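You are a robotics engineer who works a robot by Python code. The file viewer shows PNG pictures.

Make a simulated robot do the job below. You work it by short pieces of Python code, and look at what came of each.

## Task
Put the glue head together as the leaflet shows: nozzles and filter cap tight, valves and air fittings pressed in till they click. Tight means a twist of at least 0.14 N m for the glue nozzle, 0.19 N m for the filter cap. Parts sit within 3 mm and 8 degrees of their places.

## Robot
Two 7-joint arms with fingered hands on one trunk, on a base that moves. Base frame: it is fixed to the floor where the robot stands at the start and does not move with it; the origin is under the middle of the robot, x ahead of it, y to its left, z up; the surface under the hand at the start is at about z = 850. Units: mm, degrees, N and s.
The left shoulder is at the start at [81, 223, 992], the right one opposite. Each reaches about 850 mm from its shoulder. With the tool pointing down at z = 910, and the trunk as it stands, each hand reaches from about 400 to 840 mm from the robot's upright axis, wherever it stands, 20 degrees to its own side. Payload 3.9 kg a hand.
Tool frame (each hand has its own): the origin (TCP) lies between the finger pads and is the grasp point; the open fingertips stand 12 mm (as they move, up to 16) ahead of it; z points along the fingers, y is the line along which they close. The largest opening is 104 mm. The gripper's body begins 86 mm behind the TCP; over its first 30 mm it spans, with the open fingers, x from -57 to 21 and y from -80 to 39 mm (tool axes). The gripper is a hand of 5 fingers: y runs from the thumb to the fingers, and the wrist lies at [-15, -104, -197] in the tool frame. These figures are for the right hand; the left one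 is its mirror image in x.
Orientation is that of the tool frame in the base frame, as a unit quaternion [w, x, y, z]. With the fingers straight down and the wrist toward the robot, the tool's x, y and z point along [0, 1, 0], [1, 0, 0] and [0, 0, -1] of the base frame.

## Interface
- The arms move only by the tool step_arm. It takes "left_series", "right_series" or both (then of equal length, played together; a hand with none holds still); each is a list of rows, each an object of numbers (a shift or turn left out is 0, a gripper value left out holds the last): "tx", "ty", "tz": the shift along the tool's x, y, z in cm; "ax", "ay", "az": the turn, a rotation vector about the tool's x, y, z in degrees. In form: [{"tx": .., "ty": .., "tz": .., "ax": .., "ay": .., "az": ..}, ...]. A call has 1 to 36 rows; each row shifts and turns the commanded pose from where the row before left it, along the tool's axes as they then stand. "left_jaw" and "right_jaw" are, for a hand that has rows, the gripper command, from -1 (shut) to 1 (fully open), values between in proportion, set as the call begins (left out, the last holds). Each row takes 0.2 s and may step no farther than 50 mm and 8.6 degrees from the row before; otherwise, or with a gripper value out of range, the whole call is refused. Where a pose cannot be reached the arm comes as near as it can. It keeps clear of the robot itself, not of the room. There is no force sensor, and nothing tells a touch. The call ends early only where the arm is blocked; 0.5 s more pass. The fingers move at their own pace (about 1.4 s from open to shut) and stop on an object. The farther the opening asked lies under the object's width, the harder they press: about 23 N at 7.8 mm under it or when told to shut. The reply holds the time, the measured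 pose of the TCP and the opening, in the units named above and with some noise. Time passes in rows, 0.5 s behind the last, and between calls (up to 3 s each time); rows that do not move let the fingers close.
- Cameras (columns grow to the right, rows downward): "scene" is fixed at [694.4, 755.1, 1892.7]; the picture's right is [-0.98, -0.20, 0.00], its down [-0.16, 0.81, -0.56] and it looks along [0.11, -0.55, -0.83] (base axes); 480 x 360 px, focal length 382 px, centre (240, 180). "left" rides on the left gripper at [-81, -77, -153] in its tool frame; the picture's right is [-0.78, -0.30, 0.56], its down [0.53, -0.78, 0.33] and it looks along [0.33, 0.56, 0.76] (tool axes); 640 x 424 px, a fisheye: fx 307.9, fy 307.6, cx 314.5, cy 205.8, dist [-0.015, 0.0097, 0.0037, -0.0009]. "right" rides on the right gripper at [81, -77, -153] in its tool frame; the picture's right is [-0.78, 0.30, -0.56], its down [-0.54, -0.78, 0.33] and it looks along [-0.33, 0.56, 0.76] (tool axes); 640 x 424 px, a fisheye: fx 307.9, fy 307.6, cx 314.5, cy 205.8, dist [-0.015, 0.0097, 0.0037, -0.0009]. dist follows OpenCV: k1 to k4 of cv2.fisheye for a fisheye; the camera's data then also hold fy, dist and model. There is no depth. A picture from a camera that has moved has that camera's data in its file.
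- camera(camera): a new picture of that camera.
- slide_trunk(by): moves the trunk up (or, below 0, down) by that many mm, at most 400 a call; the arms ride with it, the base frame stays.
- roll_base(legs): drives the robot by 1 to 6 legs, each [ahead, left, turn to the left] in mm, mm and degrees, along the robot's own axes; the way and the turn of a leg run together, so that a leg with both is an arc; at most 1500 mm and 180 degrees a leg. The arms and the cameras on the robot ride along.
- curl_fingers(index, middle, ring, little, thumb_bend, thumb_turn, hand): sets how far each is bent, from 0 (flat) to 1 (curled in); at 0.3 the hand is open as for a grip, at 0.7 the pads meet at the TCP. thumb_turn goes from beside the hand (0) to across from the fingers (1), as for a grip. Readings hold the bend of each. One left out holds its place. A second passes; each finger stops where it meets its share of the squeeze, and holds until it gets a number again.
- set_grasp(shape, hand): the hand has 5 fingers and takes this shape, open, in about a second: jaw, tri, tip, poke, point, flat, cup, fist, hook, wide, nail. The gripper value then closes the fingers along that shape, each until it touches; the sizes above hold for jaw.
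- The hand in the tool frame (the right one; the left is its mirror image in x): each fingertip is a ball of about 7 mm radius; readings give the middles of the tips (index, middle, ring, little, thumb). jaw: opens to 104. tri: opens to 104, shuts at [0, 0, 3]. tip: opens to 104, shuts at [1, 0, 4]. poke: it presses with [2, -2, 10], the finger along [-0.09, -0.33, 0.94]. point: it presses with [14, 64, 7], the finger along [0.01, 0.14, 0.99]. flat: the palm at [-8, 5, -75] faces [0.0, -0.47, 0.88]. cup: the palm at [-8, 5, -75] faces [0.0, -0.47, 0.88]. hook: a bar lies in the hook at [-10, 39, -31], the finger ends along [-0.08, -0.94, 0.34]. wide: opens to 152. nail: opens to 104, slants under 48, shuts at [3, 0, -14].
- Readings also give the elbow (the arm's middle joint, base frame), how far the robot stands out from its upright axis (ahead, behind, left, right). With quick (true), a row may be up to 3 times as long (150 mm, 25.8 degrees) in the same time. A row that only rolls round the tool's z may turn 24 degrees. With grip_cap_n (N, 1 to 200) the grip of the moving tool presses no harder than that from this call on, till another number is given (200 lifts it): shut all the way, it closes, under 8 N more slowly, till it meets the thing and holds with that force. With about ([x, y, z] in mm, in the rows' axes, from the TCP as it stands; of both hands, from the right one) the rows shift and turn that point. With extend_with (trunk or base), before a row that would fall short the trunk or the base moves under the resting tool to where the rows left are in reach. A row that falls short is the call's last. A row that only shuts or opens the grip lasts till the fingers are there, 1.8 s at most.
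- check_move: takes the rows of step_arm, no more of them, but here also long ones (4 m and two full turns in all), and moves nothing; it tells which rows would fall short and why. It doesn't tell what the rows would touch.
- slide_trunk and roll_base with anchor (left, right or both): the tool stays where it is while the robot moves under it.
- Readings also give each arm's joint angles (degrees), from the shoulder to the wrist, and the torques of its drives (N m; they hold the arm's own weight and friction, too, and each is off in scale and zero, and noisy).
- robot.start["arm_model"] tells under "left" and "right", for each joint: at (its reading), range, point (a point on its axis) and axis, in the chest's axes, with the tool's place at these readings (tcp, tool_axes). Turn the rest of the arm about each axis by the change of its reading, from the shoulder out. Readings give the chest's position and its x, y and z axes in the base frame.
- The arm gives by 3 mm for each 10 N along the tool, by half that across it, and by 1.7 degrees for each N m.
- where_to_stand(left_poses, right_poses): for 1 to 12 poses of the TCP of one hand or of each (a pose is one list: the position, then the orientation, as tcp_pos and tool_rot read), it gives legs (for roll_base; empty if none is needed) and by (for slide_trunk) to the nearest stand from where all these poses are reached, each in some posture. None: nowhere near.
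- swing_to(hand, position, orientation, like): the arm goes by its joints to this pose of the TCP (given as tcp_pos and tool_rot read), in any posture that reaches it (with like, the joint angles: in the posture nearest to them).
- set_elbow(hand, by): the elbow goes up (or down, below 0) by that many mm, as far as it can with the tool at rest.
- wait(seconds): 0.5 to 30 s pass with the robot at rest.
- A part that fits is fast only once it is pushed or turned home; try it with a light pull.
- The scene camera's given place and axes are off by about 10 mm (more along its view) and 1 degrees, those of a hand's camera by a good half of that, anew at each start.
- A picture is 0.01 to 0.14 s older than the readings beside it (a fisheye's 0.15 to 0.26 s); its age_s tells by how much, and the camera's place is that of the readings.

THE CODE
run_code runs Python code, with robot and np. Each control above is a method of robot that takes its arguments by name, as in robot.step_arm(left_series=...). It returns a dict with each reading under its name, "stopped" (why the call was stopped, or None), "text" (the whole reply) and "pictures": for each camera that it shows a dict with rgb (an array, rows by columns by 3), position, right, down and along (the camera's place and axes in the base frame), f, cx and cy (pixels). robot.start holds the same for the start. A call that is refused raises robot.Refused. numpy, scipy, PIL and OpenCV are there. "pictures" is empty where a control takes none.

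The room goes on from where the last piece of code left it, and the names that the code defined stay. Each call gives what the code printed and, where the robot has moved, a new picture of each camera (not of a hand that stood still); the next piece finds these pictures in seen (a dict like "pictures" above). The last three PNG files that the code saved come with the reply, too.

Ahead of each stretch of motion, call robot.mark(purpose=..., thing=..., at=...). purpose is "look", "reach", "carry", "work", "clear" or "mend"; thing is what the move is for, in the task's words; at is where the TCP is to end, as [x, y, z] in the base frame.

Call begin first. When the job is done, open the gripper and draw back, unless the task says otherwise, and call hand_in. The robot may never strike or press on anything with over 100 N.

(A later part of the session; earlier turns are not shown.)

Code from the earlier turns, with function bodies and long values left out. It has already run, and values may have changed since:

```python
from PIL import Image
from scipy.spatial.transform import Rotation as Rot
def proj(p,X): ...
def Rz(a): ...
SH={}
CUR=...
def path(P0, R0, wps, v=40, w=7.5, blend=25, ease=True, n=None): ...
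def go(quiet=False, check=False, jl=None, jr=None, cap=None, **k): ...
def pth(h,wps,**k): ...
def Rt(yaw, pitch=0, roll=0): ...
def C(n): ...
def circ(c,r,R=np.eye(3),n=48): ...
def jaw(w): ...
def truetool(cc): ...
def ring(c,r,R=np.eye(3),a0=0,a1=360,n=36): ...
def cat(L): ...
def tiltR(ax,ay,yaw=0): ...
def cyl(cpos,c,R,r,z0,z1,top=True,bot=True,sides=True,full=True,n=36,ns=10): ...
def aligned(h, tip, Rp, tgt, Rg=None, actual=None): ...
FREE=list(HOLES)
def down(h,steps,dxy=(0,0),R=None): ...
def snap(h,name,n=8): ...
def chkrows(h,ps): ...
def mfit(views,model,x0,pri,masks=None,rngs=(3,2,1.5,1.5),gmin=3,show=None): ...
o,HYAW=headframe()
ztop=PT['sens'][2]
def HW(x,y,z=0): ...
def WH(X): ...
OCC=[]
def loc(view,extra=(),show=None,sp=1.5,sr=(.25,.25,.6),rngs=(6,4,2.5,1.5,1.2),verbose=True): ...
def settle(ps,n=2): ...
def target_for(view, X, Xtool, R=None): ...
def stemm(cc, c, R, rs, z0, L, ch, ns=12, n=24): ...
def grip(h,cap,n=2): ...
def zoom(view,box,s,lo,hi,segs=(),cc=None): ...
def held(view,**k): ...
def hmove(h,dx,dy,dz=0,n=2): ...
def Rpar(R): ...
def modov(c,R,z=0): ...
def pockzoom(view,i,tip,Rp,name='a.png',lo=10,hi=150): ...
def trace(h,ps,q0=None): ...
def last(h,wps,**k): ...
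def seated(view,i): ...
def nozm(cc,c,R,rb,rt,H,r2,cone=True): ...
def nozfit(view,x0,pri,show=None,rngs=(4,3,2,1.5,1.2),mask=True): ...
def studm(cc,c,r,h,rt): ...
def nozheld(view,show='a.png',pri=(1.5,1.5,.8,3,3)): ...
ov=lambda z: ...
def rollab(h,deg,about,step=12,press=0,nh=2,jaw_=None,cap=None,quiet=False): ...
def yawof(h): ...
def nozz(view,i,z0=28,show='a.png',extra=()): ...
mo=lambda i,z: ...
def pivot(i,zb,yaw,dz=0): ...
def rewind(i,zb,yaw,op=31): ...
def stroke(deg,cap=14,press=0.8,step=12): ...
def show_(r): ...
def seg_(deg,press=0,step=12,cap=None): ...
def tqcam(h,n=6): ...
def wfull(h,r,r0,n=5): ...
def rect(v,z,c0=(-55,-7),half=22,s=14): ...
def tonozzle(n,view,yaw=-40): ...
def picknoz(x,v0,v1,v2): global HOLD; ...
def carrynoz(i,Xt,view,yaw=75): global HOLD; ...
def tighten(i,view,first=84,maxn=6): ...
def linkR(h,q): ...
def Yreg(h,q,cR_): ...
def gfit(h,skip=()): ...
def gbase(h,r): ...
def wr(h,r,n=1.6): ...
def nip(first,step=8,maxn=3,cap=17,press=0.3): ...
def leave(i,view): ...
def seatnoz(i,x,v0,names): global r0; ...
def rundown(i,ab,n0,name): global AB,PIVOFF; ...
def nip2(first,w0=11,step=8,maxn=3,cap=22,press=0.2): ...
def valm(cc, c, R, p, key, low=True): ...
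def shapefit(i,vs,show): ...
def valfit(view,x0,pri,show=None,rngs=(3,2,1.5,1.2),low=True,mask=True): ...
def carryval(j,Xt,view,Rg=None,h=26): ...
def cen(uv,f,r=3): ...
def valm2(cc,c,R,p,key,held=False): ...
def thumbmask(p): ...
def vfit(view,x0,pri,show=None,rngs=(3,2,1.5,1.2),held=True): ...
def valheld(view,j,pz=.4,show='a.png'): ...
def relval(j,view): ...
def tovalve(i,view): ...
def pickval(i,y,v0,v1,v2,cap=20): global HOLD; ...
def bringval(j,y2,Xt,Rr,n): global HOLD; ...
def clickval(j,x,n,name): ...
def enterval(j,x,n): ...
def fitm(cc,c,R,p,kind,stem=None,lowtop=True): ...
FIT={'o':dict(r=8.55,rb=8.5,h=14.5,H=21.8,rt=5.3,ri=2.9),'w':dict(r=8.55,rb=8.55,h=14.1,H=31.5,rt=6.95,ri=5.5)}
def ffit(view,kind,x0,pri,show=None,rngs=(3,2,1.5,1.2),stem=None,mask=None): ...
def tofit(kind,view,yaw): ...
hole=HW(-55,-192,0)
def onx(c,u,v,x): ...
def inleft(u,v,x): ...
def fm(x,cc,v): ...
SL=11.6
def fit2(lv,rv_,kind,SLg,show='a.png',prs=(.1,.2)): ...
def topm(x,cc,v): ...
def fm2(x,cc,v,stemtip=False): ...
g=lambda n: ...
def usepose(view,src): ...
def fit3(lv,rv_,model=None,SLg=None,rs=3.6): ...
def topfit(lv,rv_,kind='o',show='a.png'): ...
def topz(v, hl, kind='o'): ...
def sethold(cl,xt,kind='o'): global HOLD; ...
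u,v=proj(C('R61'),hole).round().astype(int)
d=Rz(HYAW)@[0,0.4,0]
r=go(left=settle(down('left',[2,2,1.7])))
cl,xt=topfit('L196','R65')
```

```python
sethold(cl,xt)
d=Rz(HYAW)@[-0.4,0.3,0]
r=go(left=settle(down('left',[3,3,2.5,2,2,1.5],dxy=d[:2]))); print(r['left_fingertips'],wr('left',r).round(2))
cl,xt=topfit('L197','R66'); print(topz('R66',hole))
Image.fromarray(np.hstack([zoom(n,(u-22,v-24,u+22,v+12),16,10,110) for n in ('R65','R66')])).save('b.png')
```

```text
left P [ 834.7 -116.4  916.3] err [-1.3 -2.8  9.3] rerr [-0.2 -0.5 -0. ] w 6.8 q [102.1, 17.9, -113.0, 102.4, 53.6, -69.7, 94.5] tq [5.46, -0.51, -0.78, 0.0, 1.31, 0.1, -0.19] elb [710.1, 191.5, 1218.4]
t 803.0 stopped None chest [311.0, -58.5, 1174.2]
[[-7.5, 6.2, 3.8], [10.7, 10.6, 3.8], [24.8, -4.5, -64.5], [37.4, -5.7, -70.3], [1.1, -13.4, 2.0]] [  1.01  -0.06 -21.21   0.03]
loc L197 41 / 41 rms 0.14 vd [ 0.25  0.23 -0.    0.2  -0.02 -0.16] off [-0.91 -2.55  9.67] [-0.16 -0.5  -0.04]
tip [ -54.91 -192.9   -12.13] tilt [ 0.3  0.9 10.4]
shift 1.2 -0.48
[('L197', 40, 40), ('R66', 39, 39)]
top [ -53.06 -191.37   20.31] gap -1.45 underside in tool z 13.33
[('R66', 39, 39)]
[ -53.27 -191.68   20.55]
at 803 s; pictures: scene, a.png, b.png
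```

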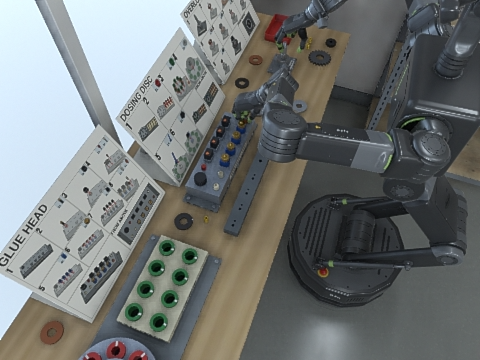

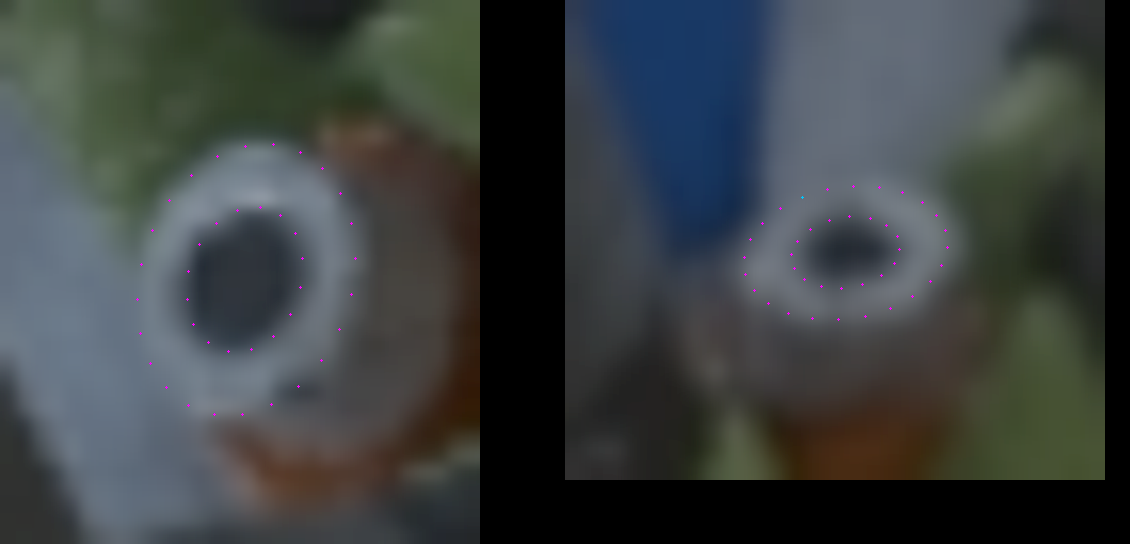

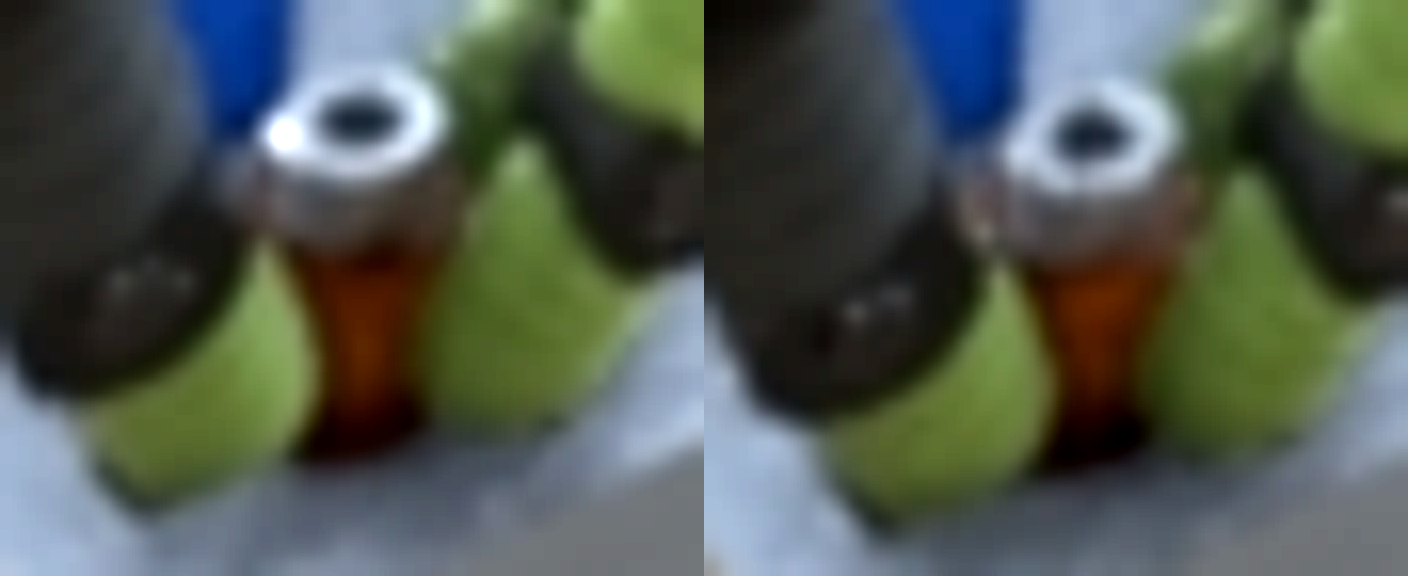

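```python
sethold(cl,xt)
robot.mark(purpose='clear',thing='orange air fitting',at=(CUR['left'][0]+[0,0,12]).round().tolist())
r=go(left=down('left',[-4,-4,-2.5]),quiet=True)
r=go(left=settle(down('left',[-1.5,-1.5,-1]),3),jl=jaw(27)); print(r['left_fingertips'],wr('left',r).round(2))
snap('left','L198',12); cl=loc('L198',sp=0.5)
snap('right','R67',14); usepose('R67','R42'); c0=hole
ex=[(c0,14,c0[2]-14,c0[2]+60),(c0+[-22,2,0],14,c0[2],c0[2]+80),(c0+[22,-8,0],18,c0[2],c0[2]+80)]
loc('R67',sp=1,sr=(.2,.2,.3),extra=ex)
def fm3(x,cc,v):
    c0=x[:3]; R=tiltR(x[3],x[4]); return fitm(cc,c0,R,FIT['o'],'o')
xo=mfit(['L198','R67'],fm3,list(hole)+[0,0],[1,1,1.5,2,2],masks={'L198':thumbmask(SH['L198'])},rngs=(2.5,2,1.5,1.2),show='a.png'); print(WH(xo[:3]).round(2),xo[3:].round(1))
xo=mfit(['L198'],fm3,list(hole)+[0,0],[.1,.1,1.5,1,1],masks={'L198':thumbmask(SH['L198'])},rngs=(2.5,2,1.5,1.2)); print(WH(xo[:3]).round(2),xo[3:].round(1))
Image.fromarray(np.hstack([zoom(n,(u-22,v-24,u+22,v+12),16,10,110) for n in ('R66','R67')])).save('b.png')
```

```text
left P [ 832.8 -113.6  918. ] err [-3.2  0.  -3.5] rerr [0.2 0.  0.1] w 28.6 q [103.1, 17.9, -113.6, 103.1, 54.7, -69.7, 94.6] tq [15.05, 0.07, 6.43, -1.21, -0.71, -0.1, 0.0] elb [710.9, 192.5, 1222.3]
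t 805.5 stopped None chest [315.9, -59.1, 1175.0]
[[-7.9, 20.9, 3.5], [9.2, 21.0, 4.5], [25.0, -6.8, -57.2], [35.8, -8.1, -62.1], [-0.3, -22.1, 3.9]] [ 0.06  0.23 -0.07 -0.02]
loc L198 38 / 41 rms 0.18 vd [ 0.7   0.06 -0.25  0.08 -0.15 -0.19] off [-1.94 -0.44 -3.17] [ 0.28 -0.12 -0.06]
shift -0.14 0.34
loc R67 32 / 34 rms 0.16 vd [-0.29  0.04 -0.31 -0.05  0.11 -0.03] off [ 0.71 -2.33  1.46] [-0.09  0.3   0.36]
[('L198', 60, 60), ('R67', 59, 59)]
[ -53.98 -191.4    -0.27] [-1.2 -0.2]
[('L198', 57, 58)]
[ -55.03 -191.95    1.14] [-0.2 -0.2]
at 805 s; pictures: scene, left, a.png, b.png
```

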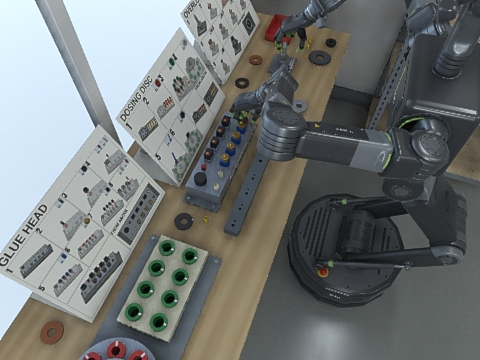

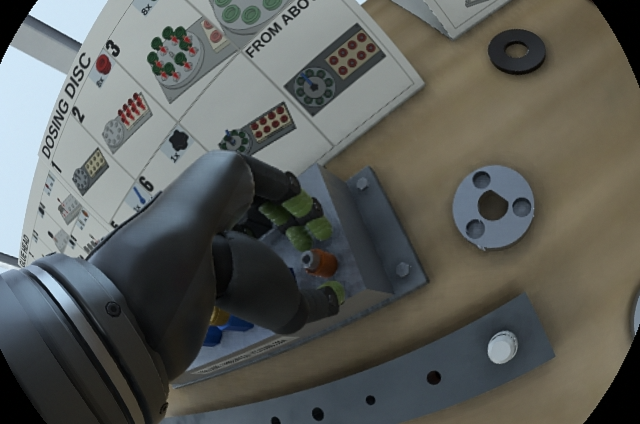

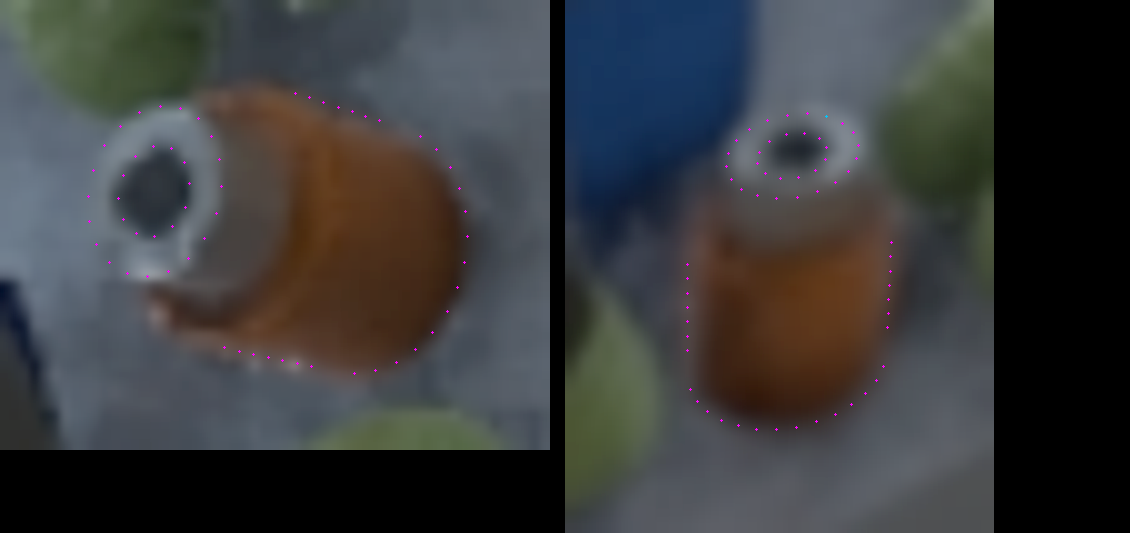

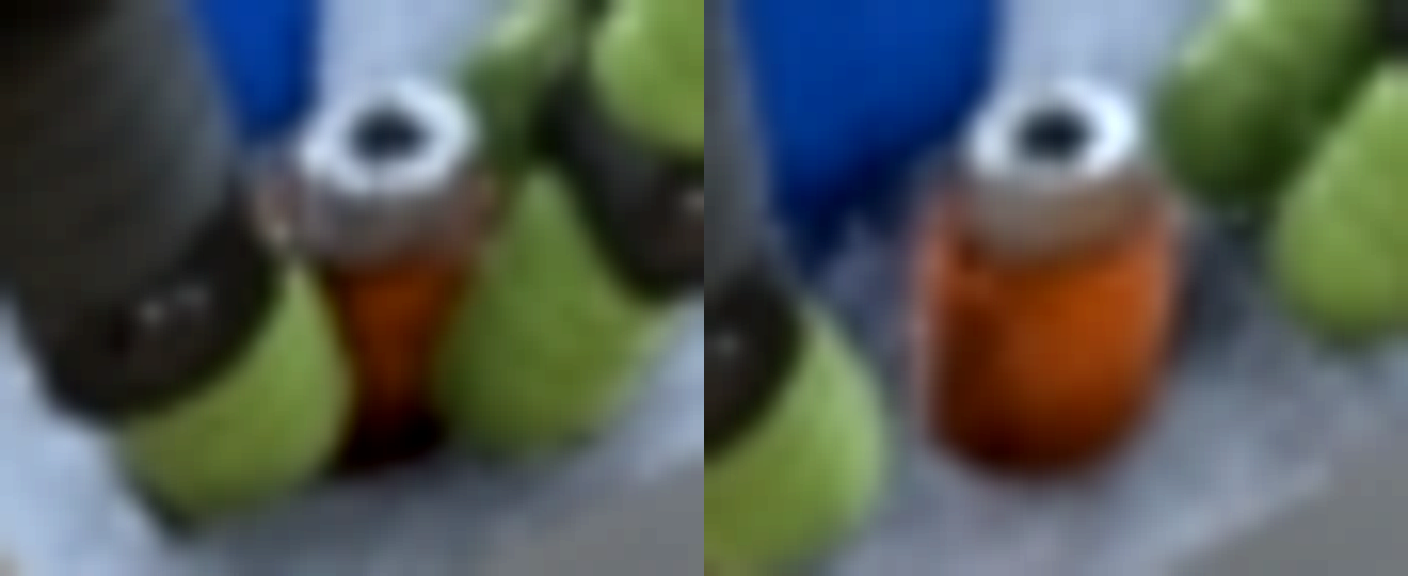

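```python
FREE.remove('fF'); OCC.append((HW(-55,-192,0),10,ztop,ztop+23))
yw=tofit('w','L199',-24)
```

```text
every row is in reach

left P [ 730.3 -172.2  931.2] err [-0.6 -1.6 -3.3] rerr [0.4 0.1 0.3] w 28.6 q [103.3, 12.2, -110.6, 114.0, 53.8, -70.0, 98.3] tq [13.58, 0.43, 6.3, -1.1, -0.7, -0.15, 0.0] elb [709.7, 159.7, 1237.0]
t 808.1 stopped None chest [312.8, -58.6, 1181.1]
code49:38: RuntimeWarning: Mean of empty slice.
  if verbose: print('loc',view,int(gd.sum()),'/',int((w>0).sum()),'rms',np.sqrt((e[gd]**2).mean()).round(2),'vd',y.round(2),*(('off',(Pt-p['cmd'][0]).round(2),Rot.from_matrix(Rr@p['cmd'][1].T).as_rotvec(degrees=True).round(2)) if 'cmd' in p else ()))
numpy/_core/_methods.py:144: RuntimeWarning: invalid value encountered in scalar divide
  ret = ret.dtype.type(ret / rcount)
loc L199 0 / 0 rms nan vd [0. 0. 0. 0. 0. 0.] off [-0.57 -1.17 -3.29] [0.43 0.1  0.19]
[('L199', 61, 61)]
[ 727.85 -170.37  876.87   -0.     -0.03] [-0.79 -0.21 -0.07]
at 808 s; pictures: scene, left, a.png
```

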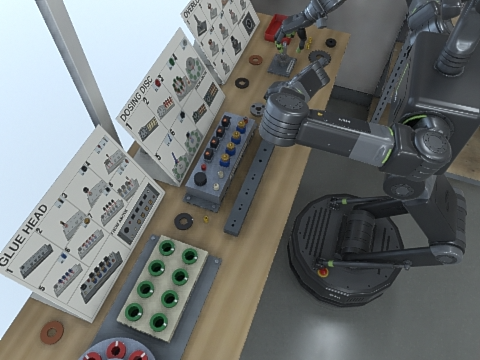

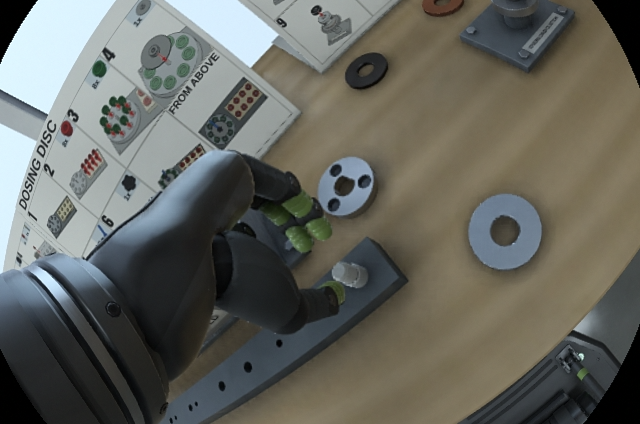

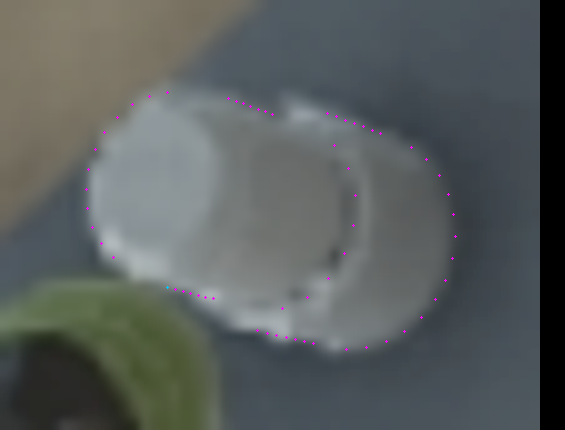

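```python
R=CUR['left'][1]; T=target_for('L199',yw[:3],[0.8,-0.6,13.3])+np.array([0.6,0.2,0])
robot.mark(purpose='reach',thing='white air fitting',at=T.round().tolist())
ps=pth('left',[(T+[0,0,22],R),(T,R)],v=10,blend=4)
r=go(left=settle(ps)); snap('left','L200'); c=C('L200')
y2=ffit('L200','w',list(yw[:3])+[0,0],[2,2,.4,.1,.1],show='a.png',rngs=(4,3,2,1.5,1.2))
Pt,Rr=truetool(c); print(y2.round(2),'in tool',(Rr.T@(y2[:3]-Pt)).round(2)); print(wr('left',r).round(2),r['left_fingertips'])
```

```text
left P [ 728.  -172.   890.3] err [-1.2 -2.  -3.2] rerr [0.4 0.1 0.3] w 28.6 q [98.0, 11.2, -113.5, 112.6, 47.3, -69.5, 100.8] tq [13.79, 0.34, 6.38, -0.26, -0.71, -0.05, -0.03] elb [712.7, 153.9, 1202.3]
t 809.8 stopped None chest [312.9, -58.7, 1181.1]
[('L200', 60, 61)]
[ 727.46 -170.67  876.86   -0.     -0.01] in tool [ 1.83 -0.72 13.09]
[-0.07  0.31  0.19  0.04] [[-7.9, 20.9, 3.5], [9.2, 21.0, 4.5], [24.7, -6.7, -56.4], [35.8, -8.1, -62.1], [-0.3, -22.1, 3.9]]
at 810 s; pictures: scene, left, a.png
```

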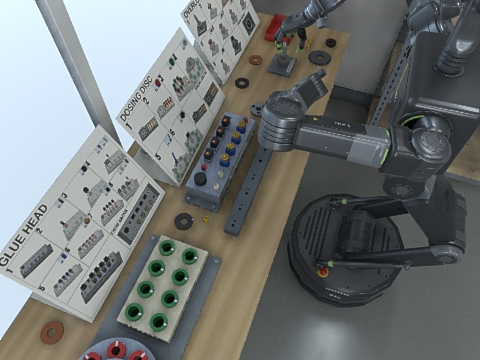

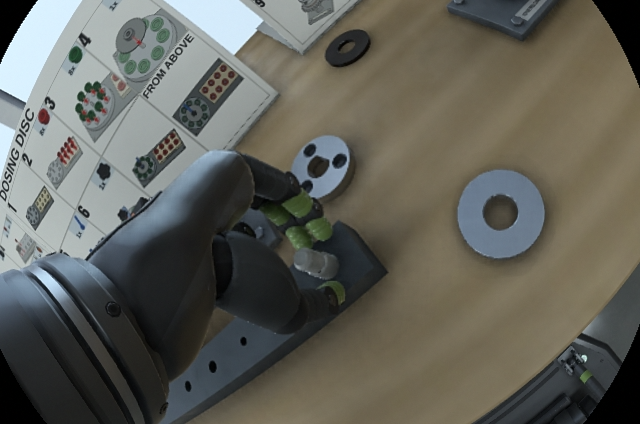

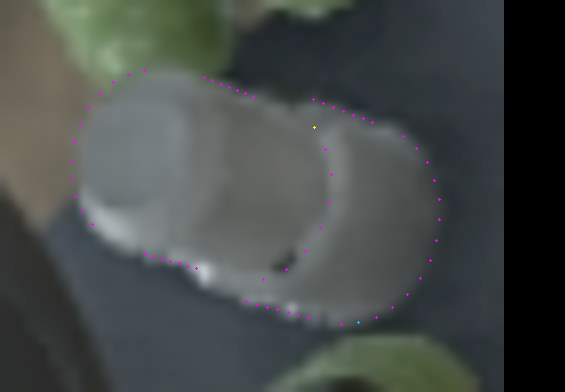

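```python
robot.mark(purpose='reach',thing='white air fitting',at=CUR['left'][0].round().tolist())
r=grip('left',17); print(wr('left',r).round(2))
snap('left','L201'); c=C('L201')
y3=ffit('L201','w',list(y2[:3])+[0,0],[1,1,.4,1,1],show='a.png',rngs=(3,2,1.5,1.2))
Pt,Rr=truetool(c); xin=Rr.T@(y3[:3]-Pt); print(y3.round(2),'in tool',xin.round(2))
Rp=tiltR(y3[3],y3[4]); HOLD=(c,y3[:3]-Rp[:,2]*SL,Rp)
hole=HW(0,-192,0); P,R=CUR['left']; Rg=Rt(-10.4)
Pg=hole-Rg@xin-np.array([-2.2,-1.1,-3.2]); hv=Pg+[0,0,22]
ps=down('left',[-3,-5,-7,-9])
ps+=path(ps[-1][0],R,[(np.r_[P[:2]+[3,0],hv[2]-8],R),(np.r_[0.55*P[:2]+0.45*Pg[:2]+[0,-8],hv[2]+24],Rt(-17)),(hv+[-6,-5,16],Rg),(hv,Rg)],v=24,blend=10)
print(chkrows('left',ps+[(Pg,Rg),(Pg-[0,0,12],Rg)]).split('left fingertips')[0]); print(np.array([WH(p[0]) for p in ps]).round(1))
```

```text
tips [-8.3, 6.7, 3.8] [8.9, 11.7, 3.9] [-0.1, -13.9, 3.8] w 8.1 (array([ 3.17, -0.67]), 13.63, 3.83)
[-0.4  -0.   -0.21  0.02]
[('L201', 36, 36)]
[ 727.51 -169.71  876.93   -1.06    0.12] in tool [ 2.68 -0.91 12.97]
every row is in reach

[[-148.5 -268.5   -8.3]
 [-148.5 -268.5   -3.3]
 [-148.5 -268.5    3.7]
 [-148.5 -268.5   12.7]
 [-146.2 -268.    23.9]
 [-130.6 -262.2   37.3]
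 [-110.6 -254.6   47. ]
 [ -90.6 -246.9   56.6]
 [ -70.4 -237.6   61.3]
 [ -49.9 -226.1   59.1]
 [ -29.5 -214.6   57. ]
 [  -9.2 -203.2   54.7]
 [   0.6 -196.    45.6]
 [   2.9 -193.2   38.2]]
at 812 s; pictures: scene, left, a.png
```

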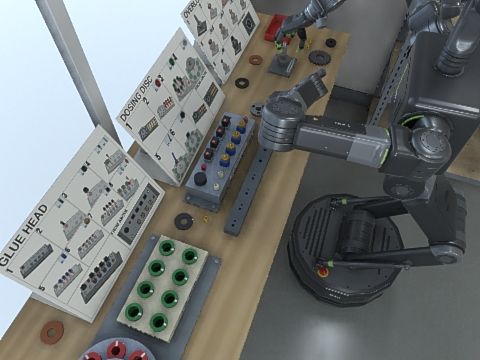

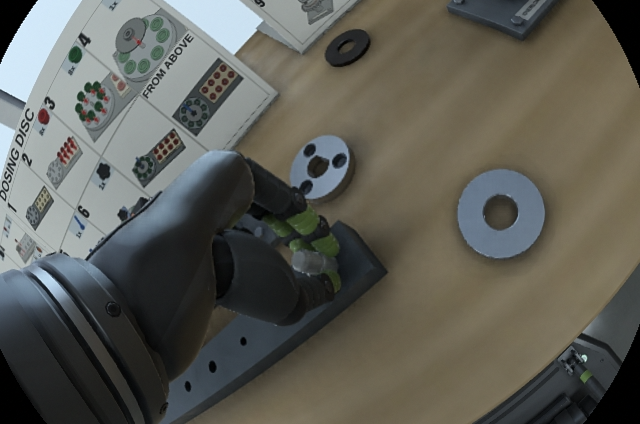

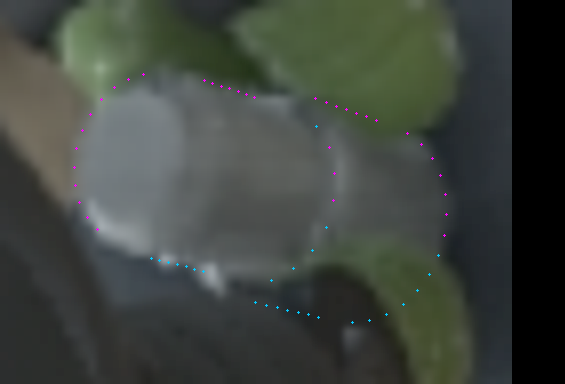

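```python
robot.mark(purpose='carry',thing='white air fitting',at=Pg.round().tolist())
r=go(left=settle(ps)); print(r['left_fingertips'],wr('left',r).round(2))
cl,tip,Rp=held('L202',sp=0.6)
snap('right','R68',14); usepose('R68','R42'); c0=tip+Rp[:,2]*SL
def exr(c0): return [(c0,14,c0[2]-14,c0[2]+60),(c0+[-14,2,0],14,c0[2],c0[2]+80),(c0+[14,-8,0],16,c0[2],c0[2]+80)]
loc('R68',sp=1,sr=(.2,.2,.3),extra=exr(c0))
u,v=proj(C('R68'),hole).round().astype(int); print(u,v)
Image.fromarray(zoom('R68',(u-30,0,u+30,v+14),16,10,150)).save('b.png')
u,v=proj(cl,hole).round().astype(int)
Image.fromarray(zoom('L202',(u-65,v-35,u+15,v+20),13,10,170)).save('c.png')
```

```text
left P [ 891.4 -123.9  940.5] err [-0.4 -0.5 -2.5] rerr [ 0.1 -0.2  0.4] w 8.2 q [102.2, 17.6, -110.8, 90.2, 60.9, -62.9, 83.4] tq [16.89, 0.16, 6.62, -1.43, -0.81, 0.13, 0.1] elb [709.6, 189.7, 1227.8]
t 815.4 stopped None chest [314.2, -60.0, 1176.6]
[[-9.1, 6.2, 4.0], [10.5, 11.4, 4.5], [24.7, -3.9, -65.1], [37.4, -4.0, -69.7], [1.2, -13.6, 3.4]] [ 0.17 -0.07  0.52 -0.1 ]
loc L202 60 / 61 rms 0.13 vd [ 0.63  0.66 -0.92  0.19  0.05 -0.09] off [ 0.03  0.38 -3.2 ] [ 0.2  -0.28  0.36]
tip [   2.14 -190.3    10.41] tilt [-1.2 -0.6 24.3]
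shift 0.03 0.28
loc R68 40 / 40 rms 0.06 vd [-0.3   0.15 -0.59  0.01  0.14 -0.08] off [ 0.57 -2.12  1.05] [-0.03  0.33  0.32]
129 20
at 815 s; pictures: scene, left, b.png, c.png
```

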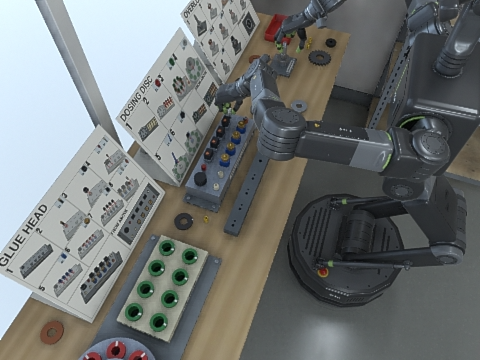

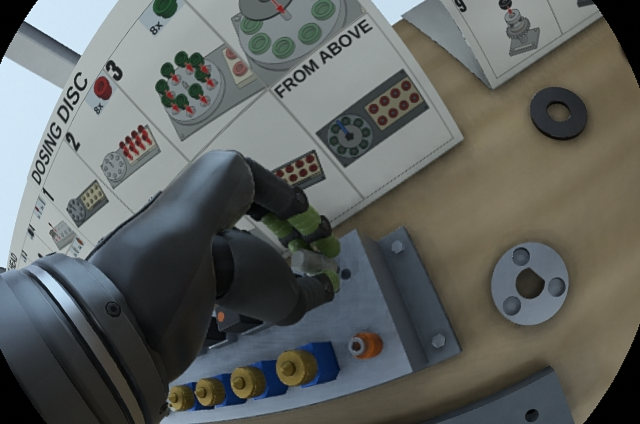

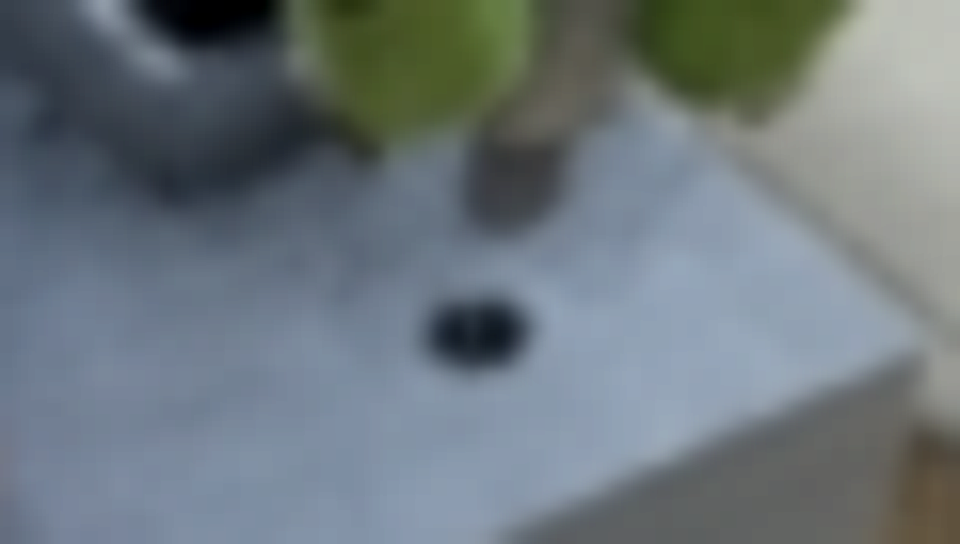

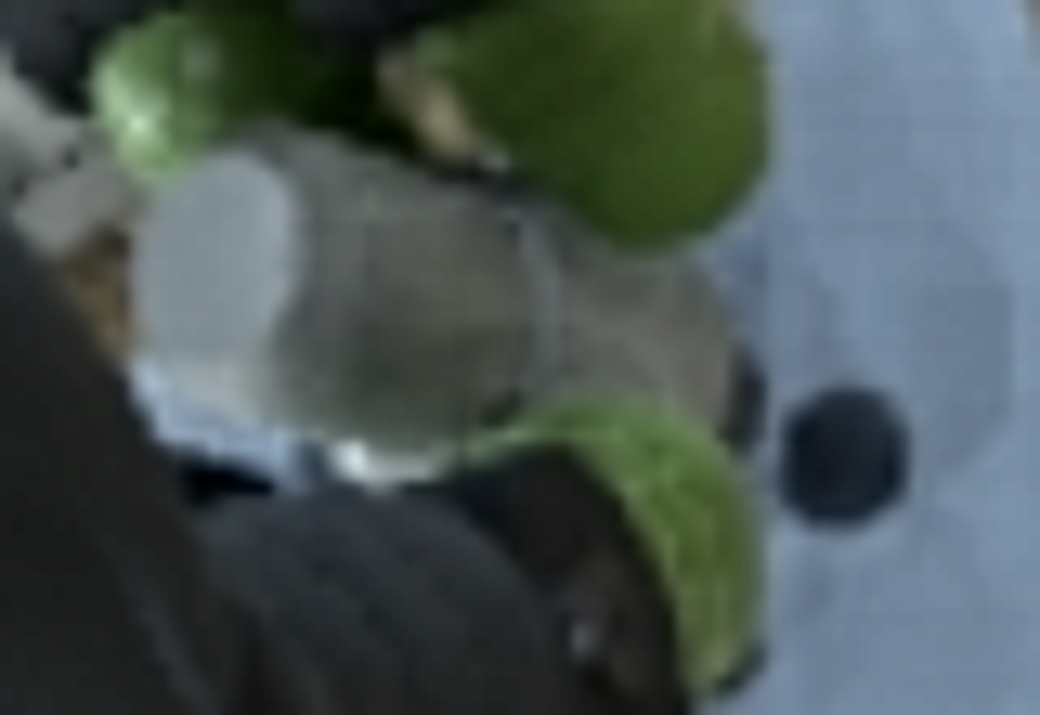

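```python
def fmw(x,cc,v,tipvis=True):
    c0=x[:3]; R=tiltR(x[3],x[4]); p=FIT['w']; vv=R.T@(cc['position']-c0); az=np.degrees(np.arctan2(vv[1],vv[0]))
    if v[0]=='L':
        A,B=fitm(cc,c0,R,p,'w',stem=(3.8,x[5],0.6,7.5) if tipvis else None); return A,B
    L=[ring(c0,8.5,R,az-40,az+40,10)]
    L+=stemm(cc,c0,R,3.8,7.5,x[5],0.6,ns=3,n=24) if tipvis else cyl(cc['position'],c0,R,3.8,-9.5,-7,top=False,bot=False,ns=4)
    return cat(L)
t=Rot.from_matrix(Rp@Rz(-13.6).T.T).as_rotvec(degrees=True)
def tilt2(Rp): z=Rp[:,2]; return [np.degrees(-z[1]),np.degrees(z[0])]
print(tilt2(tiltR(1,2)))
xw=mfit(['L202','R68'],fmw,list(c0)+tilt2(Rp)+[SL],[1.5,1.5,.5,3,3,.3],masks={'L202':thumbmask(SH['L202'])},rngs=(2.5,2,1.5,1.2,1),show='a.png'); Rw=tiltR(xw[3],xw[4]); tip=xw[:3]-Rw[:,2]*xw[5]
Pt,Rr=truetool(cl); print(WH(xw[:3]).round(2),xw[3:].round(2),'tip',WH(tip).round(2),'in tool',(Rr.T@(xw[:3]-Pt)).round(2))
ho=HW(-55,-192,0)
xo=mfit(['L202','R68'],fm3,list(ho)+[0,0],[1,1,1.5,2,2],rngs=(2.5,2,1.5,1.2),show='b.png'); print('orange',WH(xo[:3]).round(2),xo[3:].round(1))
xo=mfit(['L202','R68','L198'],fm3,list(ho)+[0,0],[1,1,1.5,2,2],masks={'L198':thumbmask(SH['L198'])},rngs=(2.5,2,1.5,1.2)); print('orange',WH(xo[:3]).round(2),xo[3:].round(1))
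```

```text
[np.float64(0.9997461714810961), np.float64(1.9994923429621922)]
[('L202', 47, 47), ('R68', 28, 28)]
[   2.19 -189.64   21.61] [-1.07 -0.37 11.72] tip [   2.31 -189.84    9.88] in tool [ 3.13 -0.68 13.37]
[('L202', 60, 60), ('R68', 60, 60)]
orange [ -54.86 -191.91    1.18] [0.6 0.8]
[('L202', 60, 60), ('R68', 60, 60), ('L198', 59, 60)]
orange [ -54.76 -191.61    0.5 ] [0.  0.7]
at 815 s; pictures: a.png, b.png
```

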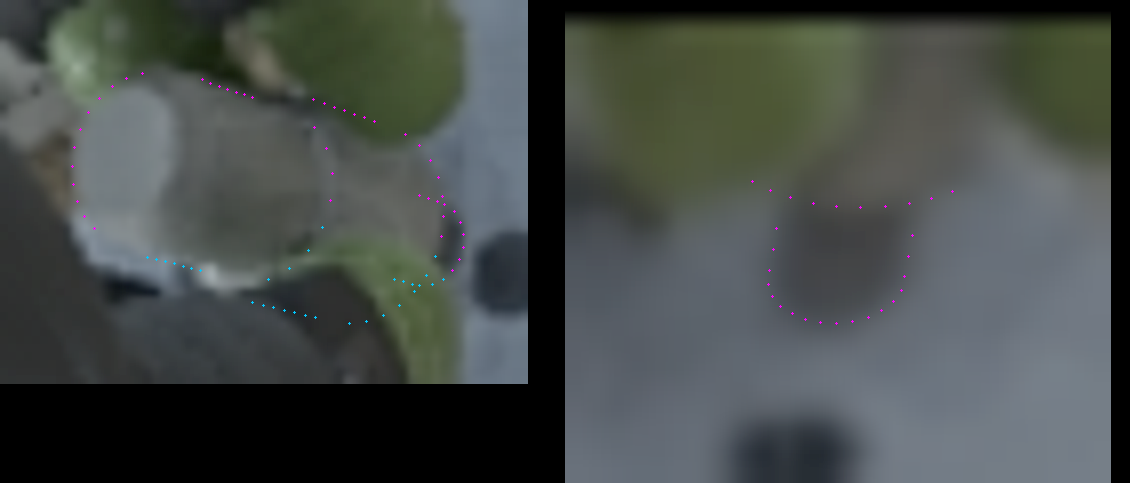

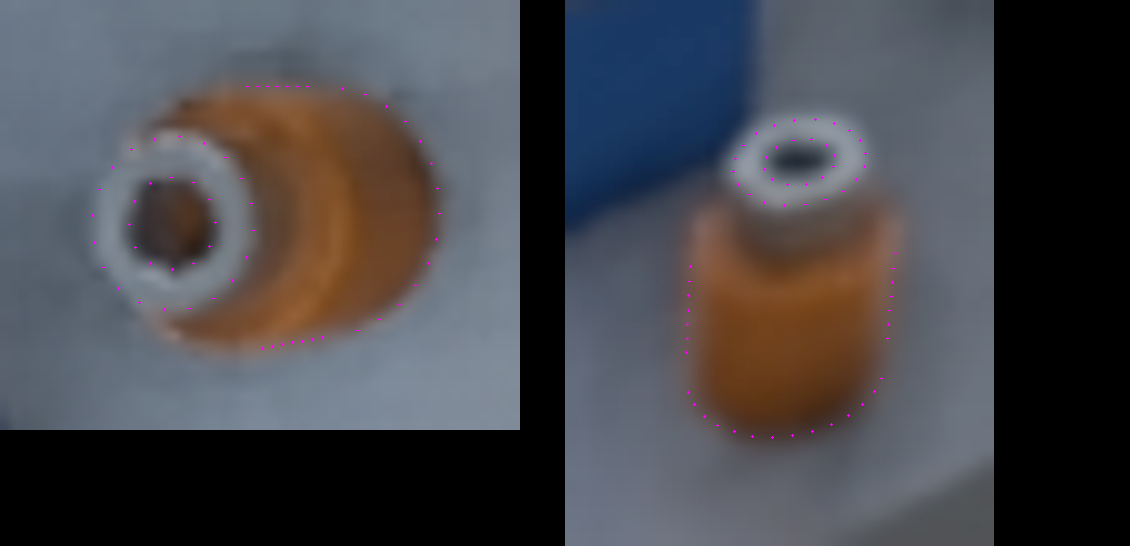

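```python
HOLD=(cl,tip.copy(),Rw.copy())
Pn,Rn=aligned('left',tip,Rw,HW(1.0,-191.0,2.6),actual=Pt)
r=go(left=settle(pth('left',[(Pn,Rn)],n=3))); print(r['left_fingertips'],wr('left',r).round(2))
def fitw(lv,rv_,tipvis=False):
    c,tip,Rp=held(lv,sp=0.5); c0=tip+Rp[:,2]*SL
    snap('right',rv_,12); usepose(rv_,'R68'); loc(rv_,sp=1,sr=(.2,.2,.3),extra=exr(c0))
    x=mfit([lv,rv_],lambda x,cc,v: fmw(x,cc,v,tipvis),list(c0)+tilt2(Rp)+[SL],[1,1,.5,3,3,.01],masks={lv:thumbmask(SH[lv])},rngs=(2.5,1.5,1.2,1.0),show='a.png'); R=tiltR(x[3],x[4]); tp=x[:3]-R[:,2]*SL
    Pt,Rr=truetool(c); print('fit',WH(x[:3]).round(2),x[3:].round(2),'tip',WH(tp).round(2),'in tool',(Rr.T@(x[:3]-Pt)).round(2))
    u,v=proj(C(rv_),hole).round().astype(int); ov=[circ(hole,4.15),circ(tp,3.6),circ(x[:3],8.5)]
    top=np.hstack([zoom(rv_,(u-14,v-14,u+14,v+8),24,20,110),zoom(rv_,(u-14,v-14,u+14,v+8),24,20,110,ov)])
    u,v=proj(c,hole).round().astype(int)
    bot=np.hstack([zoom(lv,(u-18,v-13,u+10,v+9),24,20,130),zoom(lv,(u-18,v-13,u+10,v+9),24,20,130,ov)])
    Image.fromarray(np.vstack([top,bot])).save('b.png'); return c,x,tp,R
cl,xw,tip,Rw=fitw('L203','R69')
```

```text
left P [ 889.4 -126.2  932.2] err [-1.1 -1.4 -3.4] rerr [ 0.1 -0.3  0.4] w 8.2 q [101.6, 16.5, -111.1, 89.1, 60.9, -63.4, 83.0] tq [16.71, 0.45, 6.56, -1.44, -0.71, 0.13, 0.03] elb [710.0, 182.3, 1222.0]
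t 816.5 stopped None chest [314.2, -60.0, 1176.6]
[[-9.1, 6.2, 4.0], [10.5, 11.4, 4.5], [24.7, -3.9, -65.1], [37.4, -4.0, -69.7], [1.2, -13.6, 3.4]] [-0.1   0.14  0.42 -0.02]
loc L203 52 / 53 rms 0.15 vd [ 0.3   0.33  0.17  0.35 -0.12 -0.13] off [ 0.41 -0.78 -3.02] [ 0.39 -0.52  0.3 ]
tip [   1.67 -191.97    2.79] tilt [ 0.2 -0.2 10.4]
shift -0.15 -0.05
loc R69 35 / 35 rms 0.07 vd [-0.33  0.14 -0.6   0.02  0.15 -0.09] off [ 0.5  -2.12  1.02] [-0.02  0.34  0.3 ]
[('L203', 35, 38), ('R69', 18, 18)]
fit [   1.8  -191.81   14.3 ] [-0.98 -0.24 11.6 ] tip [   1.88 -192.      2.7 ] in tool [ 3.33 -0.51 13.59]
at 817 s; pictures: scene, left, a.png, b.png
```

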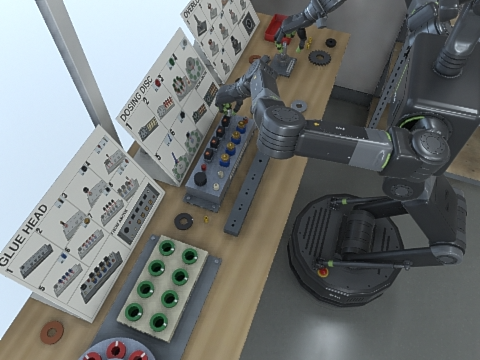

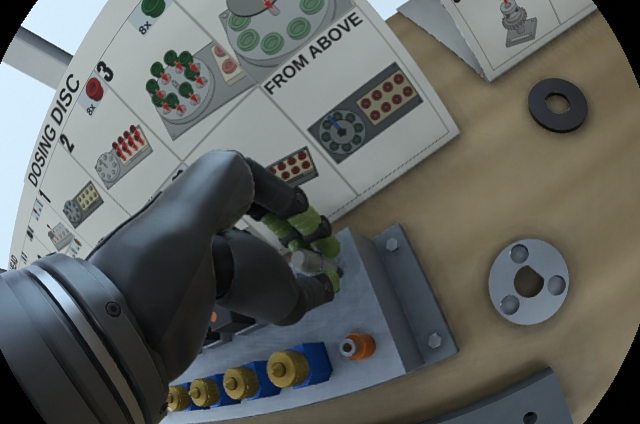

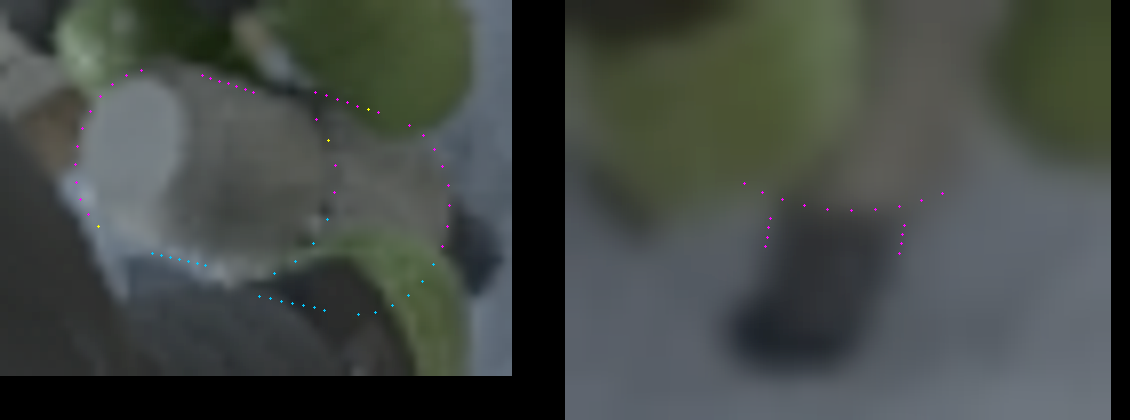

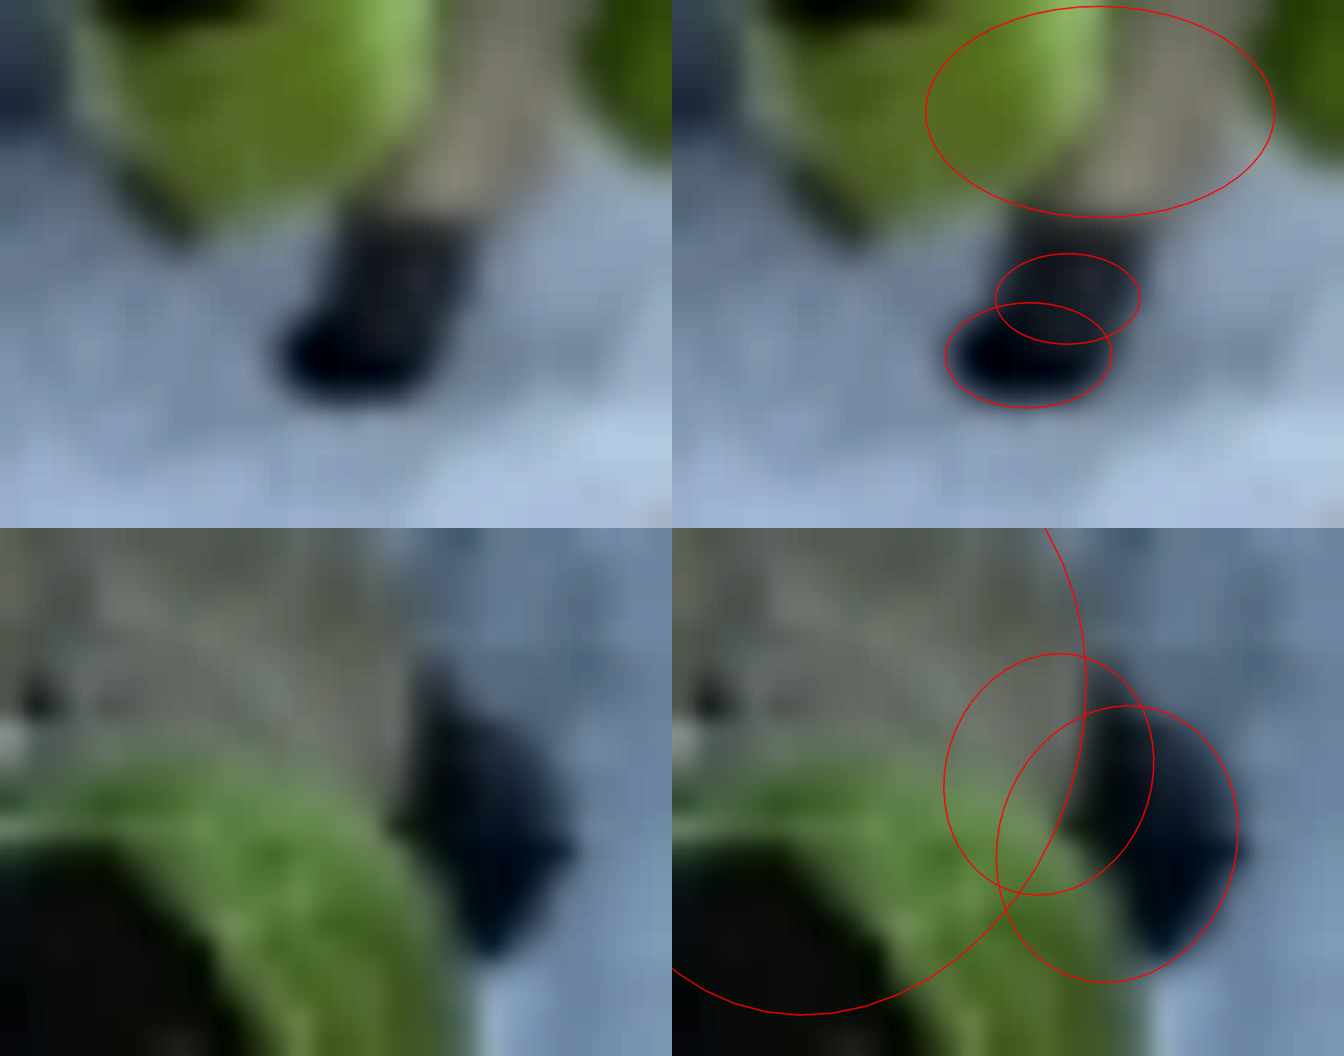

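```python
HOLD=(cl,tip.copy(),Rw.copy())
r=go(left=hmove('left',-1.4,0.1,-1.2)); print(r['left_fingertips'],wr('left',r).round(2))
cl,xw,tip,Rw=fitw('L204','R70')
```

```text
left P [ 889.6 -125.   932.3] err [ 0.5 -0.5 -2.1] rerr [0.  0.1 0.3] w 8.2 q [101.4, 16.6, -111.0, 89.0, 61.4, -63.4, 82.7] tq [16.36, 0.11, 6.78, -1.49, -0.61, 0.25, -0.02] elb [711.8, 181.4, 1223.8]
t 817.4 stopped None chest [314.2, -60.0, 1176.6]
[[-9.1, 6.2, 4.0], [10.5, 11.4, 4.5], [24.7, -3.9, -65.1], [37.4, -4.0, -69.7], [1.2, -13.6, 3.4]] [0.31 0.1  0.2  0.04]
loc L204 53 / 53 rms 0.15 vd [-0.11  0.14 -0.44 -0.05  0.05 -0.07] off [ 0.32 -0.68 -3.1 ] [-0.01  0.19  0.3 ]
tip [   0.11 -192.04    1.4 ] tilt [-1.4  0.3 10.5]
shift -0.08 -0.03
loc R70 35 / 35 rms 0.07 vd [-0.24  0.13 -0.57  0.01  0.14 -0.07] off [ 0.63 -2.14  1.08] [-0.04  0.33  0.32]
[('L204', 33, 34), ('R70', 18, 18)]
fit [  -0.07 -191.77   12.83] [-3.46  1.14 11.6 ] tip [  -0.17 -192.5     1.26] in tool [ 3.31 -0.73 13.75]
at 817 s; pictures: scene, a.png, b.png
```

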